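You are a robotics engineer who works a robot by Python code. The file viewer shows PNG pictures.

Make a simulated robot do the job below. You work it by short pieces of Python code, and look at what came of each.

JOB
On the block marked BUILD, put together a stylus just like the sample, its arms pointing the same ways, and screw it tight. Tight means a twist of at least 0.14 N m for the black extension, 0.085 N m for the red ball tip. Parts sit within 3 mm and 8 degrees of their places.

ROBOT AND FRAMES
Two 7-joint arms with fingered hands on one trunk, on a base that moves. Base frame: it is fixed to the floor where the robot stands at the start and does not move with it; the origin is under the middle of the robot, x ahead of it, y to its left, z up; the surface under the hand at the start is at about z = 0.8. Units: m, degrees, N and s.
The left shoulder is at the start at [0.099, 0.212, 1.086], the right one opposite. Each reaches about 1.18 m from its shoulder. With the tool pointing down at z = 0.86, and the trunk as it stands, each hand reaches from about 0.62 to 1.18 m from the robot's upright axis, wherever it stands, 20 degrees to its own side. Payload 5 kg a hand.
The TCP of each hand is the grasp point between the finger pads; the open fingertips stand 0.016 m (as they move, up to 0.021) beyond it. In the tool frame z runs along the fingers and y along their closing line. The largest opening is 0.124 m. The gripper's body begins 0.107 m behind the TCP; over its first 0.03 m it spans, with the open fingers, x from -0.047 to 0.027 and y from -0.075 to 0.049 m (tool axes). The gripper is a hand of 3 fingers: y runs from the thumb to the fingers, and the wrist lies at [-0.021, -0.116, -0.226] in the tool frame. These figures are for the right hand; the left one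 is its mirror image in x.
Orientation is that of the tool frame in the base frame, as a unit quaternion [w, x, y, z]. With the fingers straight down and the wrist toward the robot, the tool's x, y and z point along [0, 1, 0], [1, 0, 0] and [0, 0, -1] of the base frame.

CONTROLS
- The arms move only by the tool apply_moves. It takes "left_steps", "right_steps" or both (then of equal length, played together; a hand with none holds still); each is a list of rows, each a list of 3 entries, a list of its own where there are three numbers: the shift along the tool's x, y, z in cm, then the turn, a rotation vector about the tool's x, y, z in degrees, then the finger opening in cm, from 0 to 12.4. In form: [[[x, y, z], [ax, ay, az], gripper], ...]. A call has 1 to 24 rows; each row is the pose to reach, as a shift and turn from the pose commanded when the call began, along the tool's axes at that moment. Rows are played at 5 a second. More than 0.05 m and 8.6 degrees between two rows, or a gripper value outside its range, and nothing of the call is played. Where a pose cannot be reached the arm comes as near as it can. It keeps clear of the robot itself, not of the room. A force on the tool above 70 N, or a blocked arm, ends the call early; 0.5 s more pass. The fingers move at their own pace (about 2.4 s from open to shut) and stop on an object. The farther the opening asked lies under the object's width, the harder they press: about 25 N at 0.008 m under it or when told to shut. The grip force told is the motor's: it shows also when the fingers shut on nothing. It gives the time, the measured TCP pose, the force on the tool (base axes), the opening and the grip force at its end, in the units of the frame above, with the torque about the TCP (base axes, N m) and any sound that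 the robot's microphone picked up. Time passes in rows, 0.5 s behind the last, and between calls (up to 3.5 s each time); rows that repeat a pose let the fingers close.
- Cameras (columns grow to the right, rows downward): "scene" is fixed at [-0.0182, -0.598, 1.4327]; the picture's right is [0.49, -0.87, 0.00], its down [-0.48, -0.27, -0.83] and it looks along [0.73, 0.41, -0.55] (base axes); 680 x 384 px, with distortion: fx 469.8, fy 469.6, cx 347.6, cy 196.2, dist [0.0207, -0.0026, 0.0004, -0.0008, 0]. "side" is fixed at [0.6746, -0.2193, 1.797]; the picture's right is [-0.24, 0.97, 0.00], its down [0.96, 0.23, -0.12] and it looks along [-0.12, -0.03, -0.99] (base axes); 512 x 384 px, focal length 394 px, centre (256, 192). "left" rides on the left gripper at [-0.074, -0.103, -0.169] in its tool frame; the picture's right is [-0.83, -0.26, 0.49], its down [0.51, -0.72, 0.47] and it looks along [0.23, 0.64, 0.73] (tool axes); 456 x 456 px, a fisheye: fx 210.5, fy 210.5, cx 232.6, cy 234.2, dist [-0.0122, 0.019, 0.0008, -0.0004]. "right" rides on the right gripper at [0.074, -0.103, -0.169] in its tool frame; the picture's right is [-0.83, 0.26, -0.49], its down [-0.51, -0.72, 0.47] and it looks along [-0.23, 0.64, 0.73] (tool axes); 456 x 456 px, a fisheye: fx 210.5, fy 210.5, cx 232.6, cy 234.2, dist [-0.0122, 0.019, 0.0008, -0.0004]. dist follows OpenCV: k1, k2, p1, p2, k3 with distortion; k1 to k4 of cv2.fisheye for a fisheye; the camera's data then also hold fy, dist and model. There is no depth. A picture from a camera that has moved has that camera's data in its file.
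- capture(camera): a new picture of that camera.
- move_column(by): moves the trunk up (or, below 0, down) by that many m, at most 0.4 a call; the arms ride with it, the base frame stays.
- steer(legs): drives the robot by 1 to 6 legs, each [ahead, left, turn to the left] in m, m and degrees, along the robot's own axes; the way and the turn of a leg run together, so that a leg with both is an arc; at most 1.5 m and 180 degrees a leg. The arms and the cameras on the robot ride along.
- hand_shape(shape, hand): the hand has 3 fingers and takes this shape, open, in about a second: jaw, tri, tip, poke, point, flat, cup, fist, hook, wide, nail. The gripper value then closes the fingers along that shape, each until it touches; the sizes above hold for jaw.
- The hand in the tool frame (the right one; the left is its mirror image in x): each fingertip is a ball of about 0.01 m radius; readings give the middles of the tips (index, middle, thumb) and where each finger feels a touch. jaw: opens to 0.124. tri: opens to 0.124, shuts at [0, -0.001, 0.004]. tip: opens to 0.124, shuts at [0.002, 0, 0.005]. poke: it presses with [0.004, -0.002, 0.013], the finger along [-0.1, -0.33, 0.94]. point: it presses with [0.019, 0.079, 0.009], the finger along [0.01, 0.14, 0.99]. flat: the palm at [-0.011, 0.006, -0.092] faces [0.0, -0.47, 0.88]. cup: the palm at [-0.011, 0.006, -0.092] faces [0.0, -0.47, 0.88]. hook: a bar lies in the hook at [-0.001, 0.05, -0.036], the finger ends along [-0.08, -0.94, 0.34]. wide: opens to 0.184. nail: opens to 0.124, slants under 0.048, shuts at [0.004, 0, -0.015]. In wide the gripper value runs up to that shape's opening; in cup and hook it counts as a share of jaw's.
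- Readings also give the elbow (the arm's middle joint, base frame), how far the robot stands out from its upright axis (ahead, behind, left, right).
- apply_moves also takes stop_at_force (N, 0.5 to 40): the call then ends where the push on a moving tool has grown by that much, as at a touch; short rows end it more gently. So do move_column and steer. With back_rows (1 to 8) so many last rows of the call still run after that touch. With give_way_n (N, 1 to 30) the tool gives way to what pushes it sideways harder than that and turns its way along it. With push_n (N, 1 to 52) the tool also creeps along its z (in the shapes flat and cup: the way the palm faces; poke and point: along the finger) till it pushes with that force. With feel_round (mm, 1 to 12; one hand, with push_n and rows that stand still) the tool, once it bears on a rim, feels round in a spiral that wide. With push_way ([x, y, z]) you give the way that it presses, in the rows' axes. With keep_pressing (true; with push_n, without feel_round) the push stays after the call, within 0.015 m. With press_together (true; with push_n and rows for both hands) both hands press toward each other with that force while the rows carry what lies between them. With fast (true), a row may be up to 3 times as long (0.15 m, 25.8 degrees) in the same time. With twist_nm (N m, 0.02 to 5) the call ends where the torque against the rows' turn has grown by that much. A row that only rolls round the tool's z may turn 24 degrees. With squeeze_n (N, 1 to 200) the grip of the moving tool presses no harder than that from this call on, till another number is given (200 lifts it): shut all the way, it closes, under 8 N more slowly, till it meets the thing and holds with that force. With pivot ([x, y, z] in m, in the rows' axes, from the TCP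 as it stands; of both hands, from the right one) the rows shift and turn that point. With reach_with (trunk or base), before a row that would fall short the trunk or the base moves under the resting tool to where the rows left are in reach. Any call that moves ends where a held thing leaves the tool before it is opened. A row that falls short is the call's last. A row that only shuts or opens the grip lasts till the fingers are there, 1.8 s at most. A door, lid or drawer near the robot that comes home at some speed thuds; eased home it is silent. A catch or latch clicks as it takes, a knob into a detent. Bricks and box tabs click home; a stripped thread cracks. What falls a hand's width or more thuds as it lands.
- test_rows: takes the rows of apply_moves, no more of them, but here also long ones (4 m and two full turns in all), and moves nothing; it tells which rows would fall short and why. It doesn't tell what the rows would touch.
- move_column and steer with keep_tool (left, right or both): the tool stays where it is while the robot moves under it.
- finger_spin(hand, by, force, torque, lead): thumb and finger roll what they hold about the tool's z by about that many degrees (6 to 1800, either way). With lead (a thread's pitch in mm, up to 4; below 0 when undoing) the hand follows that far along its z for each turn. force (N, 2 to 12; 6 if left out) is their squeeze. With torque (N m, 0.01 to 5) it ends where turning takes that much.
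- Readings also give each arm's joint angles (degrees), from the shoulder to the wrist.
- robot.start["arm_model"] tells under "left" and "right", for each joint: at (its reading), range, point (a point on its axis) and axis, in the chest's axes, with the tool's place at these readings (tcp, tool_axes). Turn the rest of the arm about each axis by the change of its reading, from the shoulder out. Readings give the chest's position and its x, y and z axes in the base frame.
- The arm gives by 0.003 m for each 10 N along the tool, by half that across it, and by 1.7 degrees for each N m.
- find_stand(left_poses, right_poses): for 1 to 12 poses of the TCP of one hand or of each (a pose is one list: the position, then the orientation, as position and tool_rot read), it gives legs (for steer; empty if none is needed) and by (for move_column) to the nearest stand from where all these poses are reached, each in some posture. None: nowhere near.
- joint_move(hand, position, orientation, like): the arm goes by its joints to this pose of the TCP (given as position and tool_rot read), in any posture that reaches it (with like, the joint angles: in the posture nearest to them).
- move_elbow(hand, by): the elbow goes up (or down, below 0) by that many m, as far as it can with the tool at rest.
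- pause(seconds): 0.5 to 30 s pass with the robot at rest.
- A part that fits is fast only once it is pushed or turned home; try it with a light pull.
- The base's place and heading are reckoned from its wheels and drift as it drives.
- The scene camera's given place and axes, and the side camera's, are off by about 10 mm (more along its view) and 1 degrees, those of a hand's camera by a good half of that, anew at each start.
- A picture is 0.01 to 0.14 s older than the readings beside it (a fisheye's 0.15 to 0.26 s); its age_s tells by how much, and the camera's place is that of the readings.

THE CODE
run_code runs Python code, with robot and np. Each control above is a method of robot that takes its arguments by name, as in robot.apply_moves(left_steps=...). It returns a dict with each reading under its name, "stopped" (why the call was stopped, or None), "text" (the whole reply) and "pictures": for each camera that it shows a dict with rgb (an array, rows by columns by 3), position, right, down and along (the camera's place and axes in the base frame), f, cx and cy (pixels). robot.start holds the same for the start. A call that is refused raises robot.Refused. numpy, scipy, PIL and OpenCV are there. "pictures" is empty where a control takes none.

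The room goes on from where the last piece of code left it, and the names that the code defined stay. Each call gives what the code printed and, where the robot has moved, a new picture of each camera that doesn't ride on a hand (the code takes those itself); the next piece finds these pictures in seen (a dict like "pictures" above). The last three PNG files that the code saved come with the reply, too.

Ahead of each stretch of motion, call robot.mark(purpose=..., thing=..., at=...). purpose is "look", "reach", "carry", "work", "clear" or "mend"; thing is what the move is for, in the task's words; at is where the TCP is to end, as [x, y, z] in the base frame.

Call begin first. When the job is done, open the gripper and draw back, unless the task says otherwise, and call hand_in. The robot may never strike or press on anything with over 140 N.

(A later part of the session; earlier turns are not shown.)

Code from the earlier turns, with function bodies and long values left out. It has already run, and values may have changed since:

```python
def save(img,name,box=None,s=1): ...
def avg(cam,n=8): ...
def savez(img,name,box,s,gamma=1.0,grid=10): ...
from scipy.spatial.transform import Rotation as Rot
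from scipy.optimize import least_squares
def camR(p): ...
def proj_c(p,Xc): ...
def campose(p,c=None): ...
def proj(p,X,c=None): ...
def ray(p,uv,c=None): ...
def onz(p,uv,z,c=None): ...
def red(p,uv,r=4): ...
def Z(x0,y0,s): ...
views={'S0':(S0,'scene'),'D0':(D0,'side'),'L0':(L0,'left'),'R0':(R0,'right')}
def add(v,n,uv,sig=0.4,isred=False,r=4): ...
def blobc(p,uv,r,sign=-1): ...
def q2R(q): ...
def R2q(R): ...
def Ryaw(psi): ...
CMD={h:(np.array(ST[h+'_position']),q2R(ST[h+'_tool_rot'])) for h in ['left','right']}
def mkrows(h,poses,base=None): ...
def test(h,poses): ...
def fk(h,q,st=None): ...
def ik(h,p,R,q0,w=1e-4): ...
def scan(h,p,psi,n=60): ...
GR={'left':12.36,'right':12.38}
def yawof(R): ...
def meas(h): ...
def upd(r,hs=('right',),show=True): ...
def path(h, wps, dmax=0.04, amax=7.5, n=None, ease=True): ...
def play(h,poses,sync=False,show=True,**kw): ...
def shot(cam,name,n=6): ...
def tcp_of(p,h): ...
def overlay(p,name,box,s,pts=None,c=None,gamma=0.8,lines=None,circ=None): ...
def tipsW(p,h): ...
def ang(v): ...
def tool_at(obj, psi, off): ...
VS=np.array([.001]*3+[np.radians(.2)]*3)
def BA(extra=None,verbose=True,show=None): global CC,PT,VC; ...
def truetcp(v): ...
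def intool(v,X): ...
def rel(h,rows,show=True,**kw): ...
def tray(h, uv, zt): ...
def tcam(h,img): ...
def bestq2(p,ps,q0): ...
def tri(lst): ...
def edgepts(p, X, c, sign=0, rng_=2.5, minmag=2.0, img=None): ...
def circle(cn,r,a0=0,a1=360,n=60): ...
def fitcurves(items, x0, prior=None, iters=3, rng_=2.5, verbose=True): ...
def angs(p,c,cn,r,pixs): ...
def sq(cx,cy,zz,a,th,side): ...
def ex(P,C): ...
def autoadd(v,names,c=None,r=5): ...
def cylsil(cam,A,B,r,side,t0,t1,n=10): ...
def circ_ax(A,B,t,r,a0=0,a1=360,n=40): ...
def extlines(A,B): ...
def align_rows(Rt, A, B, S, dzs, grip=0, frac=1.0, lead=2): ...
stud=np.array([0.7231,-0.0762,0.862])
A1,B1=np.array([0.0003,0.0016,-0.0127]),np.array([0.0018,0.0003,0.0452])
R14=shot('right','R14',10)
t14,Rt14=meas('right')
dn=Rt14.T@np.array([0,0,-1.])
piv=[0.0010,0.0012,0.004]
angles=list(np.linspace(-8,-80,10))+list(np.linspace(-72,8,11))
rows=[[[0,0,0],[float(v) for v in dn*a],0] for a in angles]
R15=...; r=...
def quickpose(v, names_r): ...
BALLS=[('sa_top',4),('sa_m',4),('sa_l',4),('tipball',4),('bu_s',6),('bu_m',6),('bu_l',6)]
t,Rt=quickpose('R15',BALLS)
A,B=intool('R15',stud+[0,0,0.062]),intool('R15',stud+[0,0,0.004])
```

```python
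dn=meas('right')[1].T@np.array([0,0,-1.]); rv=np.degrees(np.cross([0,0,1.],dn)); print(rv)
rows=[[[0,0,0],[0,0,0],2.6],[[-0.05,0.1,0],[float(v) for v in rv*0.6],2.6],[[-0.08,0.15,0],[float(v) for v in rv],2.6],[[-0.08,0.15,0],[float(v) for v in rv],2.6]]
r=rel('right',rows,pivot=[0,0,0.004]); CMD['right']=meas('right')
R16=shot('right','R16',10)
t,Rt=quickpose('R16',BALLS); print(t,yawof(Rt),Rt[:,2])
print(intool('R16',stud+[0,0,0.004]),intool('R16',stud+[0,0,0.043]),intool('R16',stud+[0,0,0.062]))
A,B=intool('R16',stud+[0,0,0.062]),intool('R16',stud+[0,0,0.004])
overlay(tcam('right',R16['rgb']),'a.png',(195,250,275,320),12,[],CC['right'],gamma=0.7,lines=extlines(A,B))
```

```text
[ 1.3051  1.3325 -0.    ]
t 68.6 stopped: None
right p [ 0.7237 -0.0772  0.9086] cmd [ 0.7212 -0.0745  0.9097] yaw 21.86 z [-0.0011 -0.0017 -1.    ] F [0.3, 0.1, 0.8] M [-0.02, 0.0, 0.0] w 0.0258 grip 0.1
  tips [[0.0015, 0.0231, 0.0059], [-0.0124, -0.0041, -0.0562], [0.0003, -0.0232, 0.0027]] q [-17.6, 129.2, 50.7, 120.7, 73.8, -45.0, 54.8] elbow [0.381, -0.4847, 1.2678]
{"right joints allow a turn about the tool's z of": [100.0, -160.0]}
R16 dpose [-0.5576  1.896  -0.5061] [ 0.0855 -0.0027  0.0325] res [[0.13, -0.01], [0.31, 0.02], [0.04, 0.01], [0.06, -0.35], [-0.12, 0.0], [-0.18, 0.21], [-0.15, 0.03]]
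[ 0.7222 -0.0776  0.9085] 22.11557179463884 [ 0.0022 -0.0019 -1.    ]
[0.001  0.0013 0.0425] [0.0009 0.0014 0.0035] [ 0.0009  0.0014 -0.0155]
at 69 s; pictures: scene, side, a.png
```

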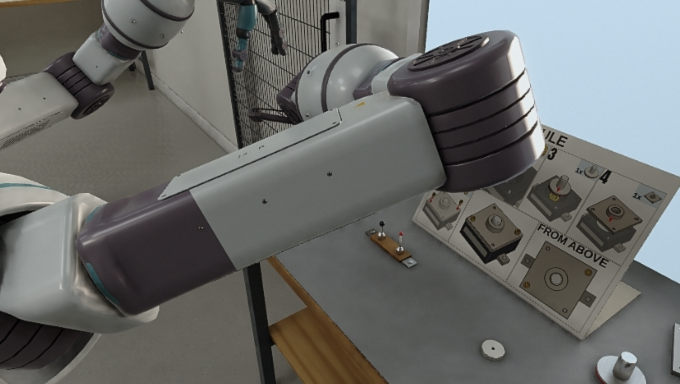

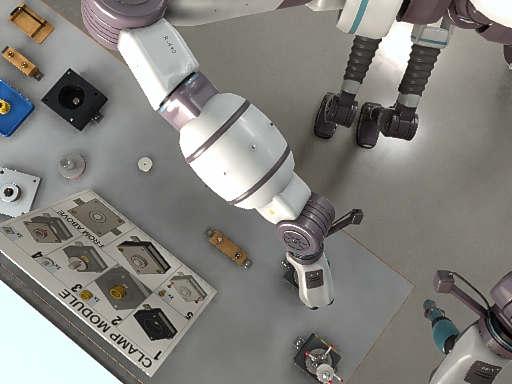

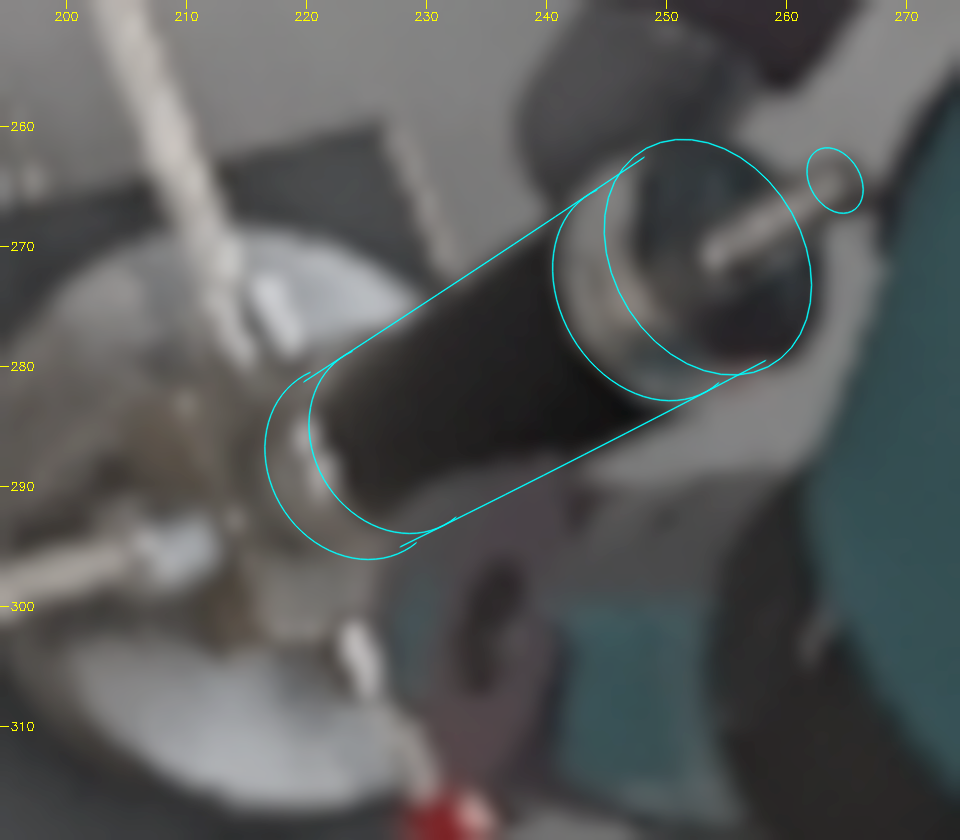

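```python
r=robot.finger_spin(hand='right',by=1800,force=8,torque=0.19,lead=0.8); upd(r); CMD['right']=meas('right')
R17=shot('right','R17',10)
t,Rt=quickpose('R17',BALLS); print(t,yawof(Rt),Rt[:,2])
A,B=intool('R17',stud+[0,0,0.058]),intool('R17',stud+[0,0,0.0]); print(A,B)
overlay(tcam('right',R17['rgb']),'a.png',(195,250,275,320),12,[],CC['right'],gamma=0.7,lines=extlines(A,B))
```

```text
t 154.1 stopped: None
right p [ 0.7255 -0.0889  0.9079] cmd [ 0.7237 -0.0772  0.9086] yaw 15.69 z [-0.012   0.0041 -0.9999] F [0.0, 0.0, -0.7] M [0.0, 0.04, 0.02] w 0.0456 grip 0.0
  tips [[0.0001, 0.0336, 0.005], [-0.0133, -0.0039, -0.0572], [0.0002, -0.0339, 0.0026]] q [-5.7, 137.7, 34.5, 120.7, 74.5, -35.9, 66.5] elbow [0.3736, -0.4406, 1.3455]
{'left_mean force': [0.09, 0.18, 0.1], 'right_mean force': [-0.28, -1.38, -0.47], 'fingers rolled': 1225.0, 'strokes': 24}
R17 dpose [-0.1385  0.7624  0.1861] [0.1055 0.0094 0.0819] res [[0.22, 0.23], [0.11, -0.22], [0.15, -0.02], [0.23, -0.07], [-4.71, -6.06], [0.41, 0.71], [-1.15, 0.12]]
[ 0.7265 -0.0874  0.908 ] 15.805397076302224 [-0.0094  0.0058 -0.9999]
[ 0.0118 -0.0003 -0.0119] [0.0113 0.0001 0.0461]
at 154 s; pictures: scene, side, a.png
```

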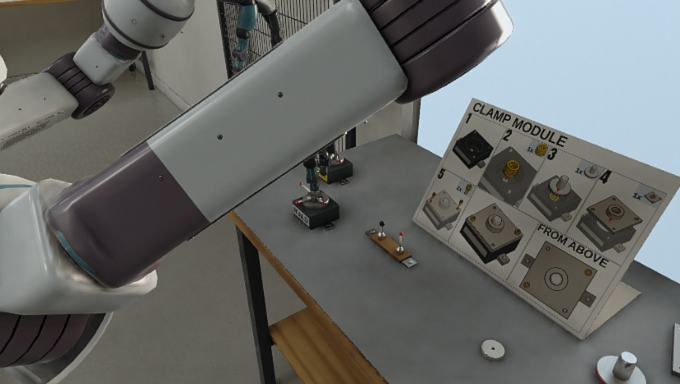

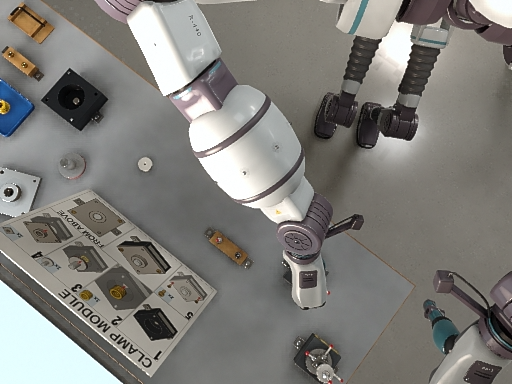

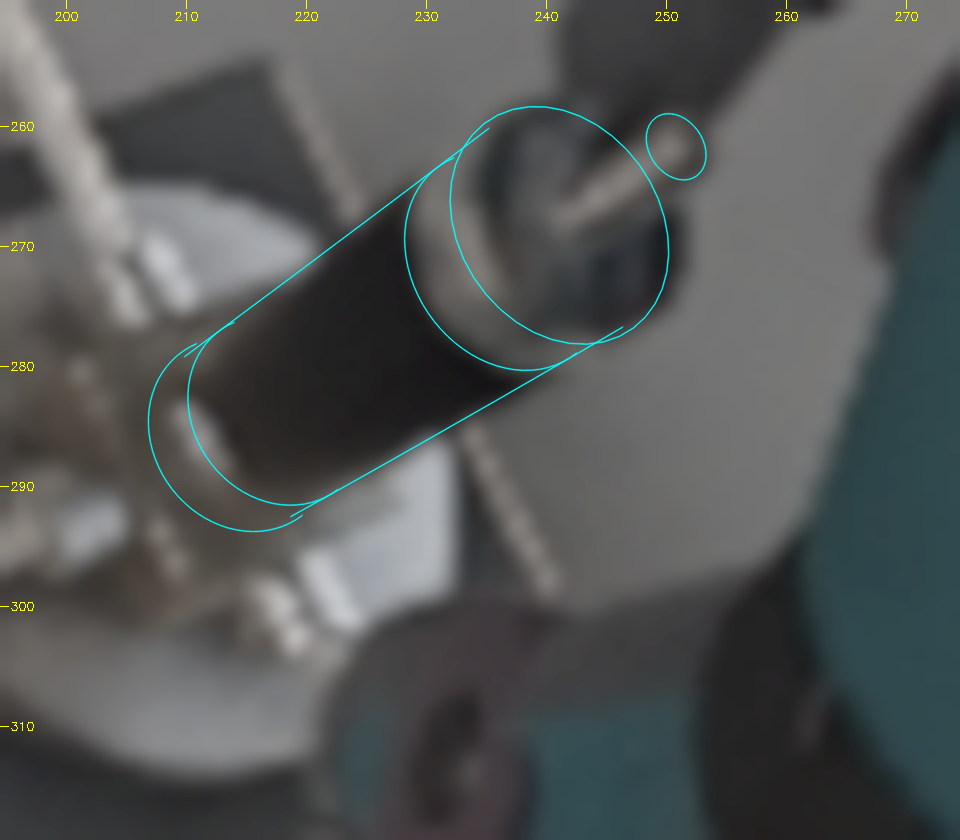

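```python
print(r['text'])
S17=shot('scene','S17',8)
overlay(S17,'b.png',(285,140,350,215),12,[stud,stud+[0,0,0.058]],CC['scene'],gamma=0.7)
overlay(R17,'a.png',(150,215,290,350),7,[PT[k] for k in('bu_s','bu_m','bu_l')],VC['R17'],gamma=0.7)
```

```text
clock: 154.1
left_position: [0.7848, 0.0934, 1.1313]
left_tool_rot: [0.0, 0.708, 0.707, 0.001]
left_ft_force: [0.0, 0.0, 0.5]
left_mean force: [0.09, 0.18, 0.1]
left_moment: [0.0, 0.03, 0.03]
left_gripper_width: 0.1236
left_finger_force: 0.0
left_shape: jaw
left_fingertips: [[-0.0087, 0.0711, 0.0039], [0.0161, 0.0707, 0.0042], [-0.0002, -0.0722, 0.0023]]
left_joint angles: [120.3, 21.0, -48.3, 100.5, 51.5, -114.8, 55.7]
left_elbow: [0.5611, 0.4372, 1.0729]
right_position: [0.7255, -0.0889, 0.9079]
right_tool_rot: [-0.006, 0.604, 0.797, -0.002]
right_ft_force: [0.0, 0.0, -0.7]
right_mean force: [-0.28, -1.38, -0.47]
right_moment: [0.0, 0.04, 0.02]
right_gripper_width: 0.0456
right_finger_force: 0.0
right_shape: tip
right_fingertips: [[0.0001, 0.0336, 0.005], [-0.0133, -0.0039, -0.0572], [0.0002, -0.0339, 0.0026]]
right_joint angles: [-5.7, 137.7, 34.5, 120.7, 74.5, -35.9, 66.5]
right_elbow: [0.3736, -0.4406, 1.3455]
trunk travel left (down, up): [-0.281, 0.282]
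robot x, y, heading: [0.0104, 0.0791, -0.1]
stands out: [0.87, 0.296, 0.448, 0.613]
chest position: [0.0907, 0.0795, 1.1045]
chest axes: [[0.8104, -0.0007, -0.5859], [0.0008, 1.0, 0.0], [0.5859, -0.0005, 0.8104]]
fingers rolled: 1225.0
strokes: 24
at 154 s; pictures: b.png, a.png
```

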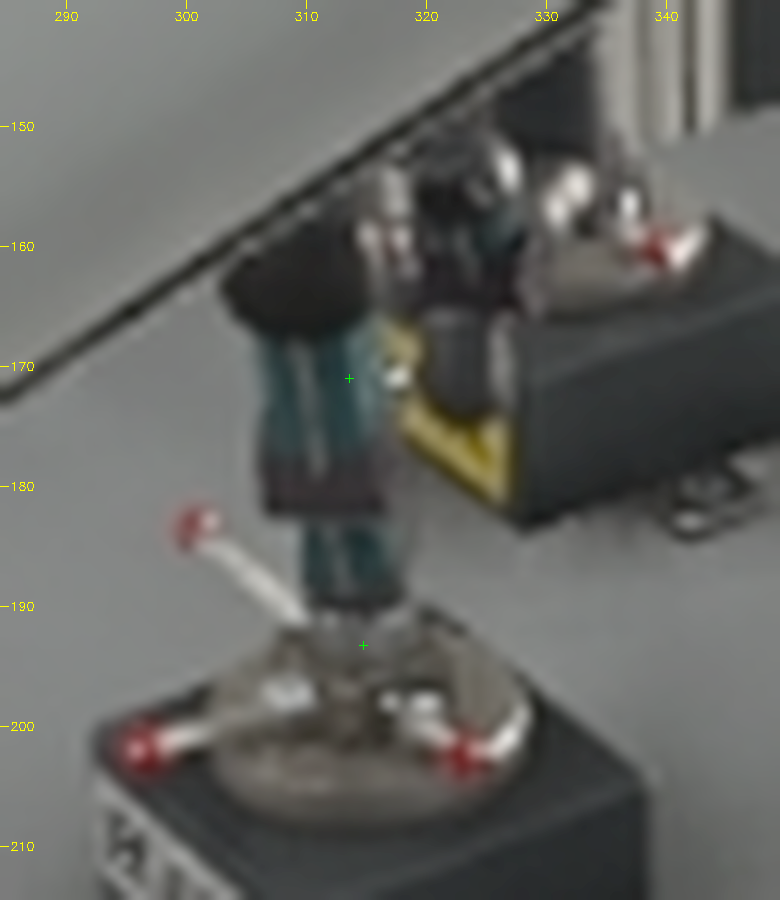

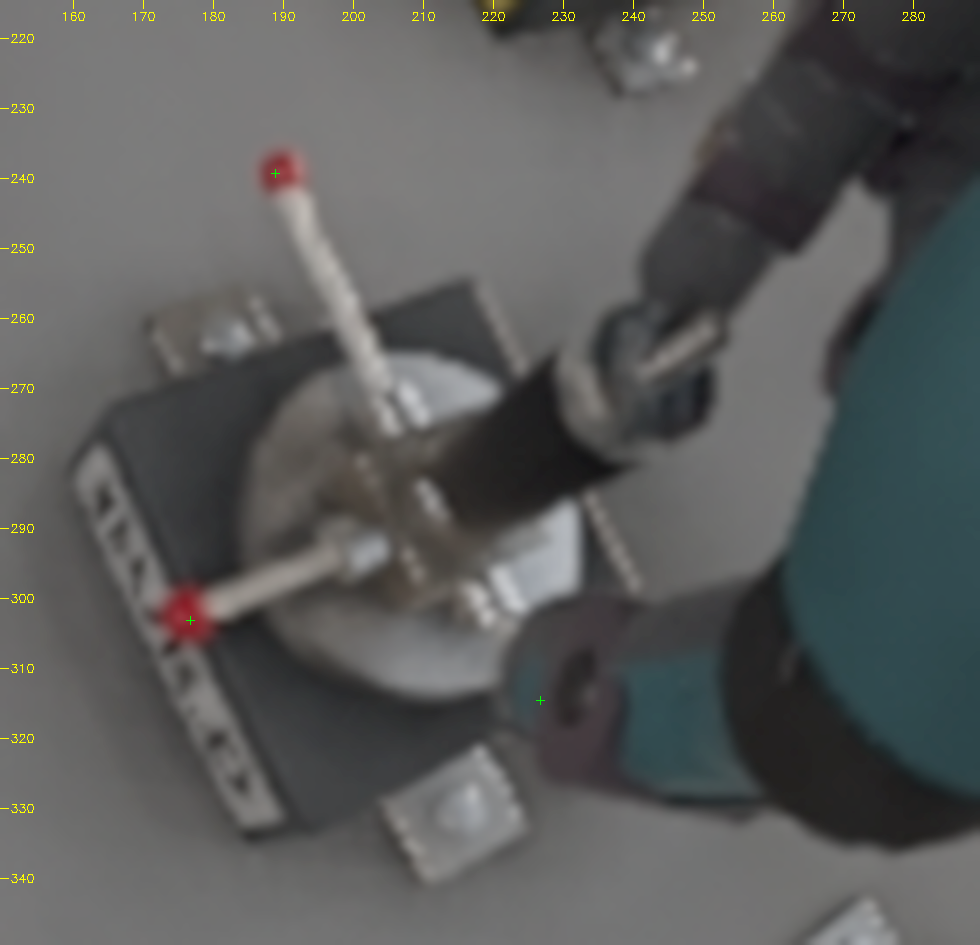

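```python
r=robot.hand_shape(shape='tri',hand='right'); upd(r); GR['right']=12.4
t,Rt=quickpose('R17',[b for b in BALLS if b[0]!='bu_s']); print(t,yawof(Rt),Rt[:,2])
CMD['right']=(0.5*(t+meas('right')[0]),Rot.from_matrix([Rt,meas('right')[1]]).mean().as_matrix())
g=tool_at([stud[0],stud[1],0.906],95,[-0.001,0,0])
P_=path('right',[([g[0],g[1],0.906],95,4.0)],amax=7.8); P_.append(P_[-1]); print(len(P_))
r=test('right',P_)
if 'every row is in reach' in r['text']:
    r=play('right',P_)
    R18=shot('right','R18',10)
    overlay(R18,'a.png',(170,225,290,335),8,PT.values(),CC['right'],gamma=0.7,circ=[(x,0.009) for x in tipsW(R18,'right')])
    overlay(R18,'b.png',(0,0,456,456),2,PT.values(),CC['right'])
```

```text
t 154.9 stopped: None
right p [ 0.7255 -0.0888  0.9079] cmd [ 0.7255 -0.0889  0.9079] yaw 15.69 z [-0.012   0.0041 -0.9999] F [0.8, 0.0, 0.2] M [0.0, -0.03, -0.02] w 0.1144 grip 0.1
  tips [[0.0108, 0.0666, 0.0054], [-0.0119, 0.0653, 0.0049], [-0.0005, -0.0712, 0.0018]] q [-5.7, 137.7, 34.5, 120.7, 74.5, -35.9, 66.5] elbow [0.3736, -0.4406, 1.3455]
R17 dpose [ 0.4749  1.1577 -0.2146] [ 0.1408 -0.0768  0.0551] res [[0.04, 0.23], [0.08, -0.27], [0.17, -0.0], [-0.0, -0.15], [0.19, 0.29], [-1.26, -0.11]]
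[ 0.7263 -0.0878  0.9083] 15.882889972781756 [-0.01    0.0066 -0.9999]
13
every row is in reach
right fingertips at the last pose, as now bent (base frame): [[0.705, -0.011, 0.901], [0.729, -0.006, 0.901], [0.729, -0.148, 0.904]]
t 158.3 stopped: None
right p [ 0.7226 -0.0773  0.9058] cmd [ 0.7221 -0.0763  0.906 ] yaw 94.82 z [ 0.0038  0.0042 -1.    ] F [-0.5, -0.3, 0.2] M [0.01, -0.01, 0.01] w 0.0411 grip 0.0
  tips [[0.0119, 0.0282, 0.0046], [-0.0124, 0.0301, 0.0049], [0.0, -0.0299, 0.0033]] q [-32.5, 130.1, 64.9, 99.5, 135.0, -58.0, -61.7] elbow [0.4226, -0.4785, 1.2007]
{"right joints allow a turn about the tool's z of": [50.0, -80.0]}
at 158 s; pictures: scene, side, a.png, b.png
```

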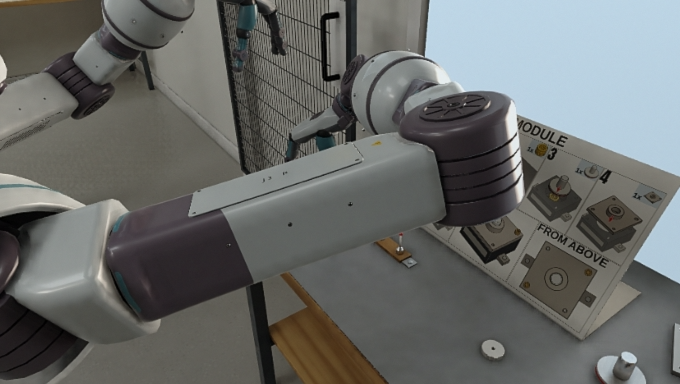

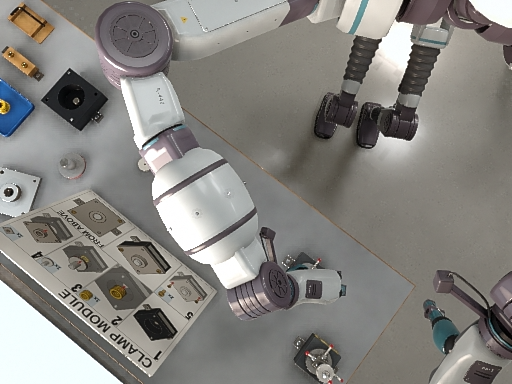

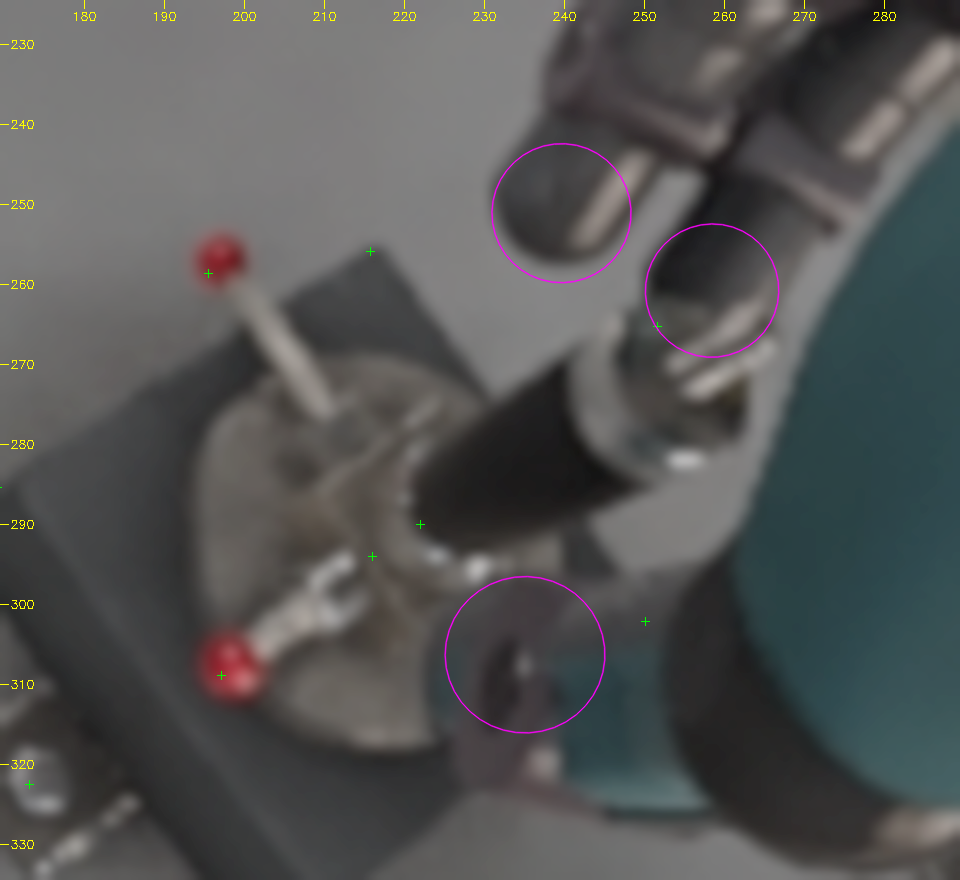

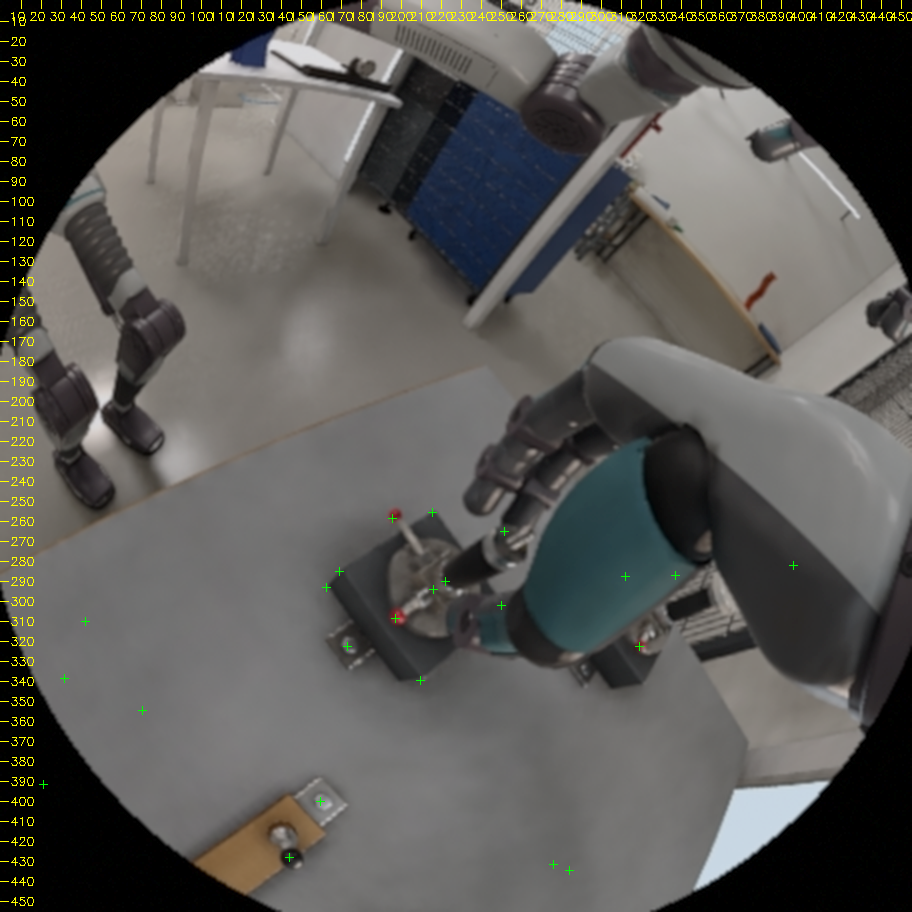

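```python
z=Z(170,225,8)
add('R18','b_left',z(378,243),0.6); add('R18','rk2',(161.3,400.3),0.6); add('R18','blk',blobc(R18,(145.5,428),7),0.6); add('R18','b_lug',(174.3,321.5),0.6); autoadd('R18',['sa_s'],r=5)
add('R18','b2_m',z(221,259),0.3,True,6); add('R18','b2_s',z(233,667),0.3,True,6)
views['S17']=(S17,'scene'); z=Z(285,140,12)
for n,XY in dict(b2_l=(195,527),b2_m=(143,749),b2_s=(463,757)).items(): add('S17',n,z(*XY),0.3,True,3)
autoadd('R17',['sa_top','sa_m','sa_l','tipball'],r=4); add('R17','b2_m',(176.3,302.5),0.3,True,6); add('R17','b2_l',(190,239),0.3,True,6); add('R17','b_lug',Z(150,215,7)(462,808),0.6)
z=Z(195,250,12); add('R17','e_top',z(668,146),0.4); add('R18','e_top',Z(170,225,8)(762,336),0.5)
BA(ex,show=('b2','e_'))
print('star dir now',ang(PT['b2_s']-PT['b2_l'])+270)
t,Rt=truetcp('R18'); print(t,yawof(Rt),Rt[:,2])
A,B=intool('R18',stud+[0,0,0.058]),intool('R18',stud+[0,0,0.0]); print(A,B)
overlay(tcam('right',R18['rgb']),'a.png',(195,250,275,320),12,[],CC['right'],gamma=0.7,lines=extlines(A,B))
```

```text
scene [-1.5355 -4.894   5.53  ] [ 0.5458 -0.8117 -0.1803] sd [3.5 2.8 2.6]
side [  5.4079   5.0209 -10.3862] [0.6744 0.1811 0.2581] sd [4.9 4.9 2.4]
left [ 6.764  -1.1959 -0.424 ] [ 0.0987  0.229  -0.127 ] sd [2.  2.1 1.9]
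right [-5.3391  0.4324  8.4577] [-0.1937 -0.3554 -0.1906] sd [0.6 0.6 0.8]
  L0 [ 0.33 -0.07 -0.03] [ 0.02  0.04 -0.02]
  R0 [ 0.35  0.4  -0.67] [-0.05 -0.04 -0.1 ]
  R1 [-0.26  0.09 -0.51] [-0.4   0.04 -0.12]
  R2 [1.4  0.07 0.83] [ 0.09  0.06 -0.1 ]
  R3 [-1.13  0.21  0.49] [-0.08 -0.19  0.01]
  R5 [ 0.48 -1.18 -0.93] [0.15 0.02 0.06]
  R6 [-0.54  0.89  0.35] [-0.08 -0.11 -0.05]
  R7 [-0.19  0.09  0.13] [ 0.03 -0.02  0.02]
  R9 [-1.24 -0.35  0.03] [0.08 0.06 0.06]
  R10 [-0.29 -0.35 -0.17] [ 0.05 -0.03  0.03]
  R12 [ 0.86 -0.18 -0.09] [0.15 0.21 0.06]
  R13 [-0.2  -0.68  0.63] [ 0.09 -0.06  0.04]
  R18 [-1.01  0.66  0.62] [-0.09 -0.07 -0.03]
  R17 [ 0.52 -0.1  -0.21] [-0.01 -0.09  0.09]
b2_l [ 0.7493 -0.0189  0.8577] [1.2 0.8 1.6]
b2_m [ 0.6798 -0.0563  0.8572] [0.6 0.6 1.1]
b2_s [ 0.7081 -0.1082  0.8565] [0.8 0.8 1.4]
e_top [ 0.7235 -0.0756  0.9361] [0.8 0.6 1.1]
resid D0 tipball [ 0.821  -0.0543]
resid R0 tipball [ 1.0544 -0.4065]
resid R3 st_s [ 0.2302 -0.6445]
star dir now 155.20250850948514
[ 0.7237 -0.0757  0.9059] 94.91406110620531 [ 0.0056  0.0038 -1.    ]
[ 0.0006 -0.0003 -0.0141] [ 0.0009 -0.0005  0.0439]
at 158 s; pictures: a.png
```

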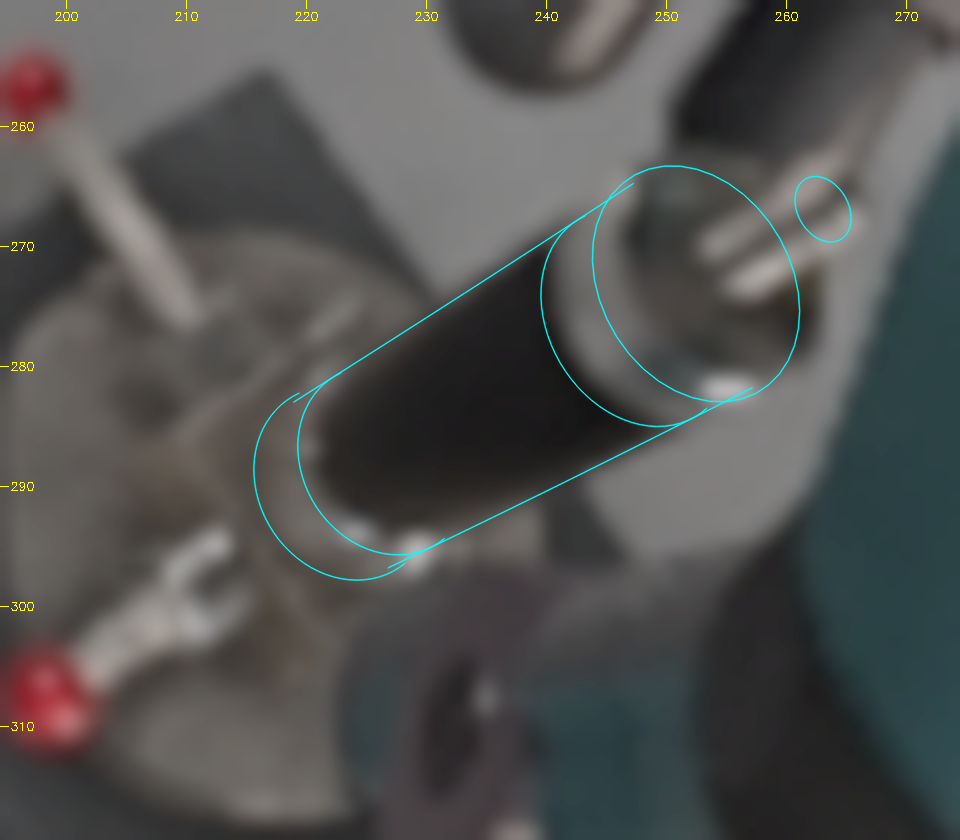

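```python
CMD['right']=(t,Rt)
rows=[[[0,-0.15,0],[0,0,0],2.6],[[0,-0.15,0],[0,0,0],0.0],[[0,-0.15,0],[0,0,0],0.0],[[0,-0.15,0],[0,0,0],0.0]]
r=rel('right',rows,squeeze_n=14)
R19=shot('right','R19',6)
overlay(tcam('right',R19['rgb']),'a.png',(195,250,275,320),12,[],CC['right'],gamma=0.7,lines=extlines(A+[0,.0015,0],B+[0,.0015,0]))
print(robot.test_rows(right_steps=[[[0,0,0],[0,0,a],0] for a in np.linspace(4,88,22)])['text'])
```

```text
t 160.6 stopped: None
right p [ 0.723  -0.0786  0.9065] cmd [ 0.7239 -0.0772  0.9059] yaw 94.82 z [ 0.0038  0.0042 -1.    ] F [0.1, 1.0, 0.3] M [0.02, -0.02, 0.02] w 0.0095 grip 10.4
  tips [[0.0128, 0.0126, 0.0046], [-0.0126, 0.0123, 0.0053], [0.0004, -0.017, 0.0032]] q [-32.5, 129.9, 64.9, 99.5, 135.0, -58.1, -61.8] elbow [0.4206, -0.4778, 1.2035]
{'left_mean force': [0.32, -0.17, 0.15], 'right_mean force': [-0.09, 0.08, 0.28], 'right_touch': [[0.0069, 0.0076, 0.0049], [-0.0071, 0.0075, 0.0049], [-0.0001, -0.0092, 0.0043]], "right joints allow a turn about the tool's z of": [50.0, -90.0]}
every row is in reach
right fingertips at the last pose, as now bent (base frame): [[0.734, -0.063, 0.901], [0.736, -0.089, 0.901], [0.706, -0.08, 0.903]]
at 161 s; pictures: scene, side, a.png
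```

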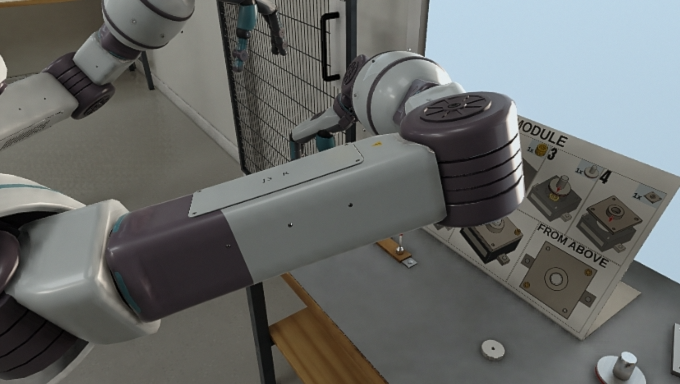

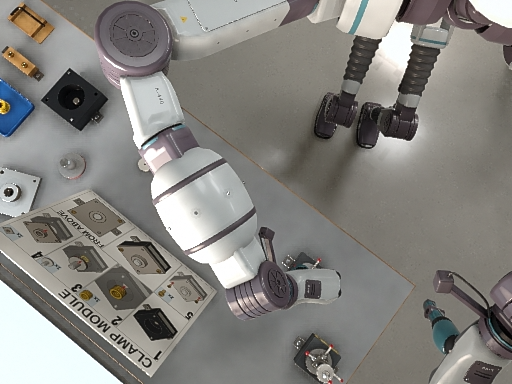

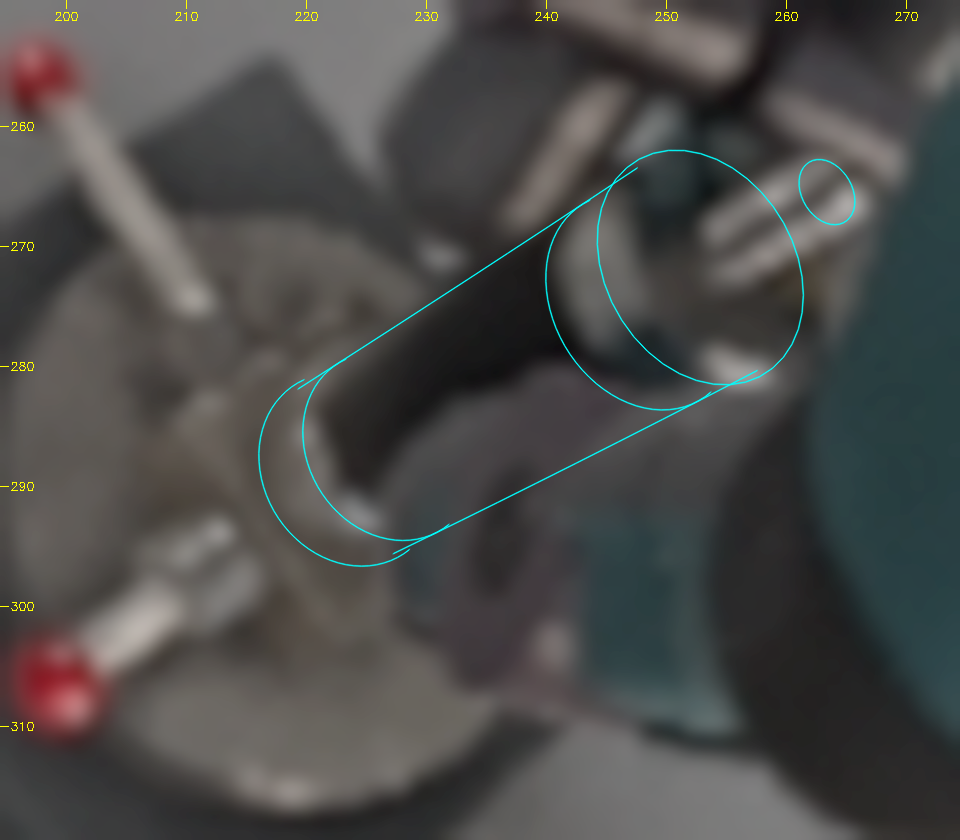

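```python
rows=[[[0,0,0],[0,0,float(a)],0] for a in [1.5,4]+list(np.linspace(7.5,84,20))+[86]]
r=rel('right',rows,twist_nm=0.2,pivot=[0,0.0006,0.004]); CMD['right']=meas('right')
R20=shot('right','R20',6)
overlay(tcam('right',R20['rgb']),'a.png',(195,250,275,320),12,[],CC['right'],gamma=0.7,lines=extlines(A+[0,.0015,0],B+[0,.0015,0]))
```

```text
t 163.1 stopped: stopped in row 9 (right hand): the torque grew by the amount asked; the commanded pose is now the measured one
right p [ 0.7216 -0.0795  0.9057] cmd [ 0.7216 -0.0795  0.9057] yaw 66.82 z [-0.0008  0.0063 -1.    ] F [-0.1, -0.2, -0.3] M [0.0, -0.03, 0.14] w 0.0091 grip 13.9
  tips [[0.0124, 0.0106, 0.0031], [-0.0133, 0.0131, 0.0053], [-0.0042, -0.0159, 0.0035]] q [-22.7, 127.7, 53.9, 109.1, 122.0, -40.2, -27.7] elbow [0.3871, -0.4923, 1.24]
{'right_touch': [[0.0063, 0.008, 0.0037], [-0.007, 0.0079, 0.0048], [-0.0016, -0.0088, 0.0028]], "right joints allow a turn about the tool's z of": [30.0, -110.0], 'stopped in row 9 (right hand)': 'the torque grew by the amount asked; the commanded pose is now the measured one'}
at 163 s; pictures: scene, side, a.png
```

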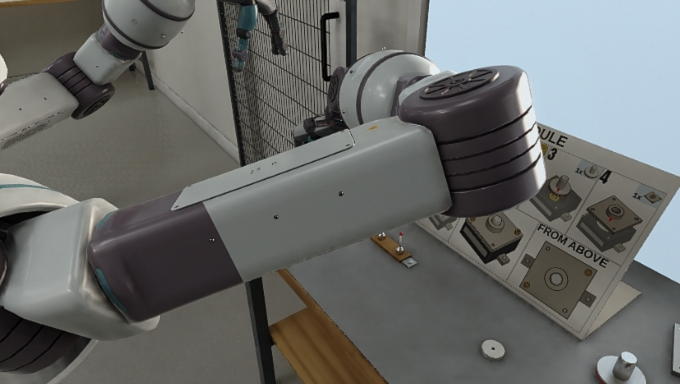

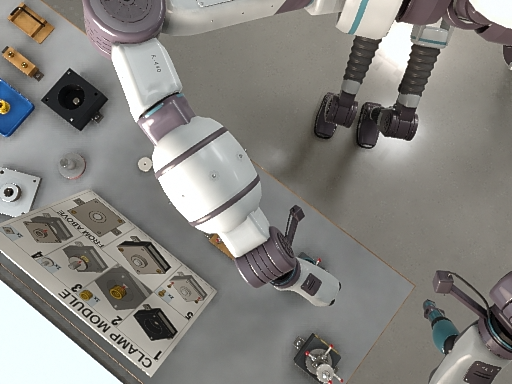

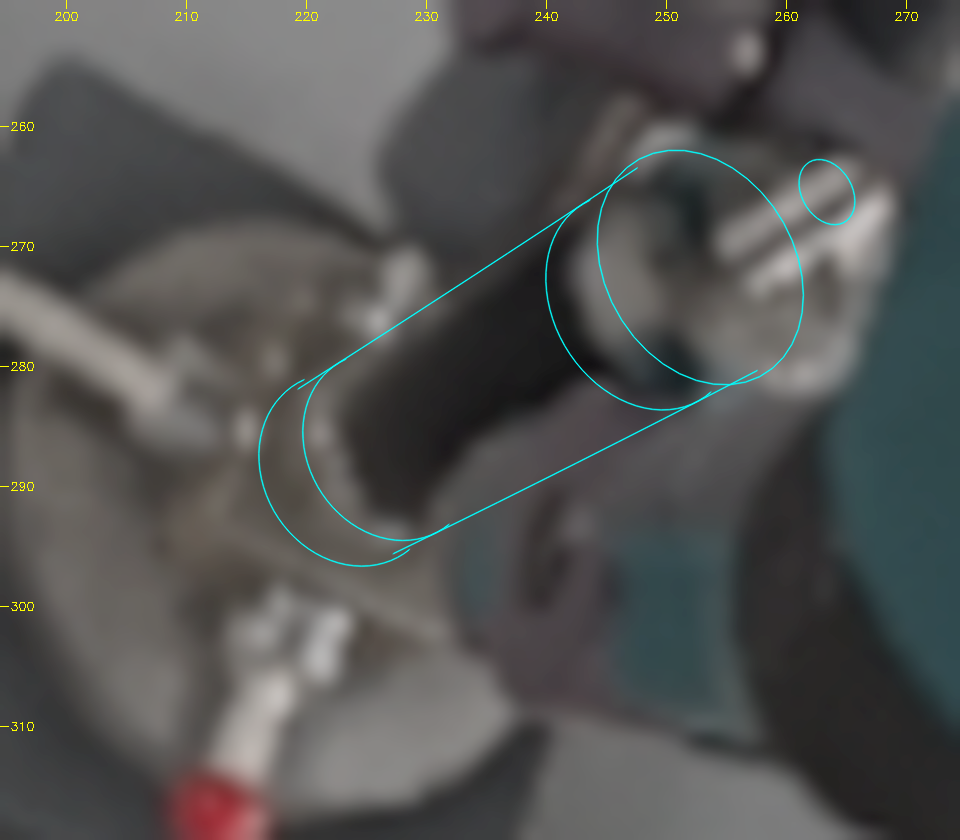

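```python
p0,R_=CMD['right']; y0=yawof(R_)
disc=PT['disc'].copy(); print(disc)
robot.mark(purpose='clear',thing='black extension',at=[float(p0[0]),float(p0[1]),0.965])
first=[(p0,R_,2.2),(p0+[0,0,0.002],R_,3.2),(p0+[0,0,0.012],R_,4.0),(p0+[0,0,0.032],R_,4.8)]
sv=CMD['right']; CMD['right']=(first[-1][0],R_); GR['right']=4.8
rest=path('right',[([p0[0]-0.002,p0[1]-0.006,0.968],y0-2,6),([0.68,-0.18,0.985],50,8.5),([0.575,-0.44,0.94],18,11.5),([0.546,-0.53,0.885],10,12)],dmax=0.036,amax=7.8)
CMD['right']=sv; P_=first+rest; print(len(P_))
r=test('right',P_+[([0.546,-0.538,0.815],Ryaw(10),4.7)] if len(P_)<24 else P_)
if len(P_)<=24 and 'every row is in reach' in r['text']:
    r=play('right',P_)
    robot.mark(purpose='reach',thing='white disc',at=[0.546,-0.538,0.815])
    r=robot.hand_shape(shape='nail',hand='right'); upd(r); GR['right']=12.4
    R21=shot('right','R21',8); S21=shot('scene','S21'); D21=shot('side','D21'); L21=shot('left','L21')
    overlay(R21,'a.png',(0,0,456,456),2,PT.values(),CC['right'],circ=[(x,0.009) for x in tipsW(R21,'right')])
    savez(L21['rgb'],'b.png',(280,225,410,335),8,0.8)
```

```text
[ 0.5462 -0.538   0.8074]
20
every row is in reach
right fingertips at the last pose, as now bent (base frame): [[0.549, -0.521, 0.813], [0.556, -0.545, 0.812], [0.525, -0.541, 0.814]]
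t 168.5 stopped: None
right p [ 0.5396 -0.5281  0.8885] cmd [ 0.546 -0.53   0.885] yaw 9.49 z [ 0.0018 -0.0041 -1.    ] F [-0.3, -0.5, 0.2] M [-0.01, 0.0, 0.0] w 0.1145 grip 0.0
  tips [[0.0139, 0.0656, 0.0046], [-0.0125, 0.0671, 0.0051], [0.0005, -0.0679, 0.0032]] q [5.0, 63.9, 53.4, 117.1, 79.4, -79.8, -3.2] elbow [0.0328, -0.5747, 0.9189]
{"right joints allow a turn about the tool's z of": [160.0, -180.0]}
t 169.4 stopped: None
right p [ 0.5412 -0.5283  0.8875] cmd [ 0.546 -0.53   0.885] yaw 9.49 z [-0.0008 -0.0072 -1.    ] F [-0.8, -0.7, -0.4] M [0.04, 0.0, 0.02] w 0.1188 grip 0.0
  tips [[0.001, 0.0713, 0.0026], [-0.0129, -0.0041, -0.0547], [-0.0001, -0.0719, 0.0024]] q [5.0, 64.0, 53.3, 117.1, 79.3, -79.7, -3.2] elbow [0.0318, -0.575, 0.923]
at 169 s; pictures: scene, side, a.png, b.png
```

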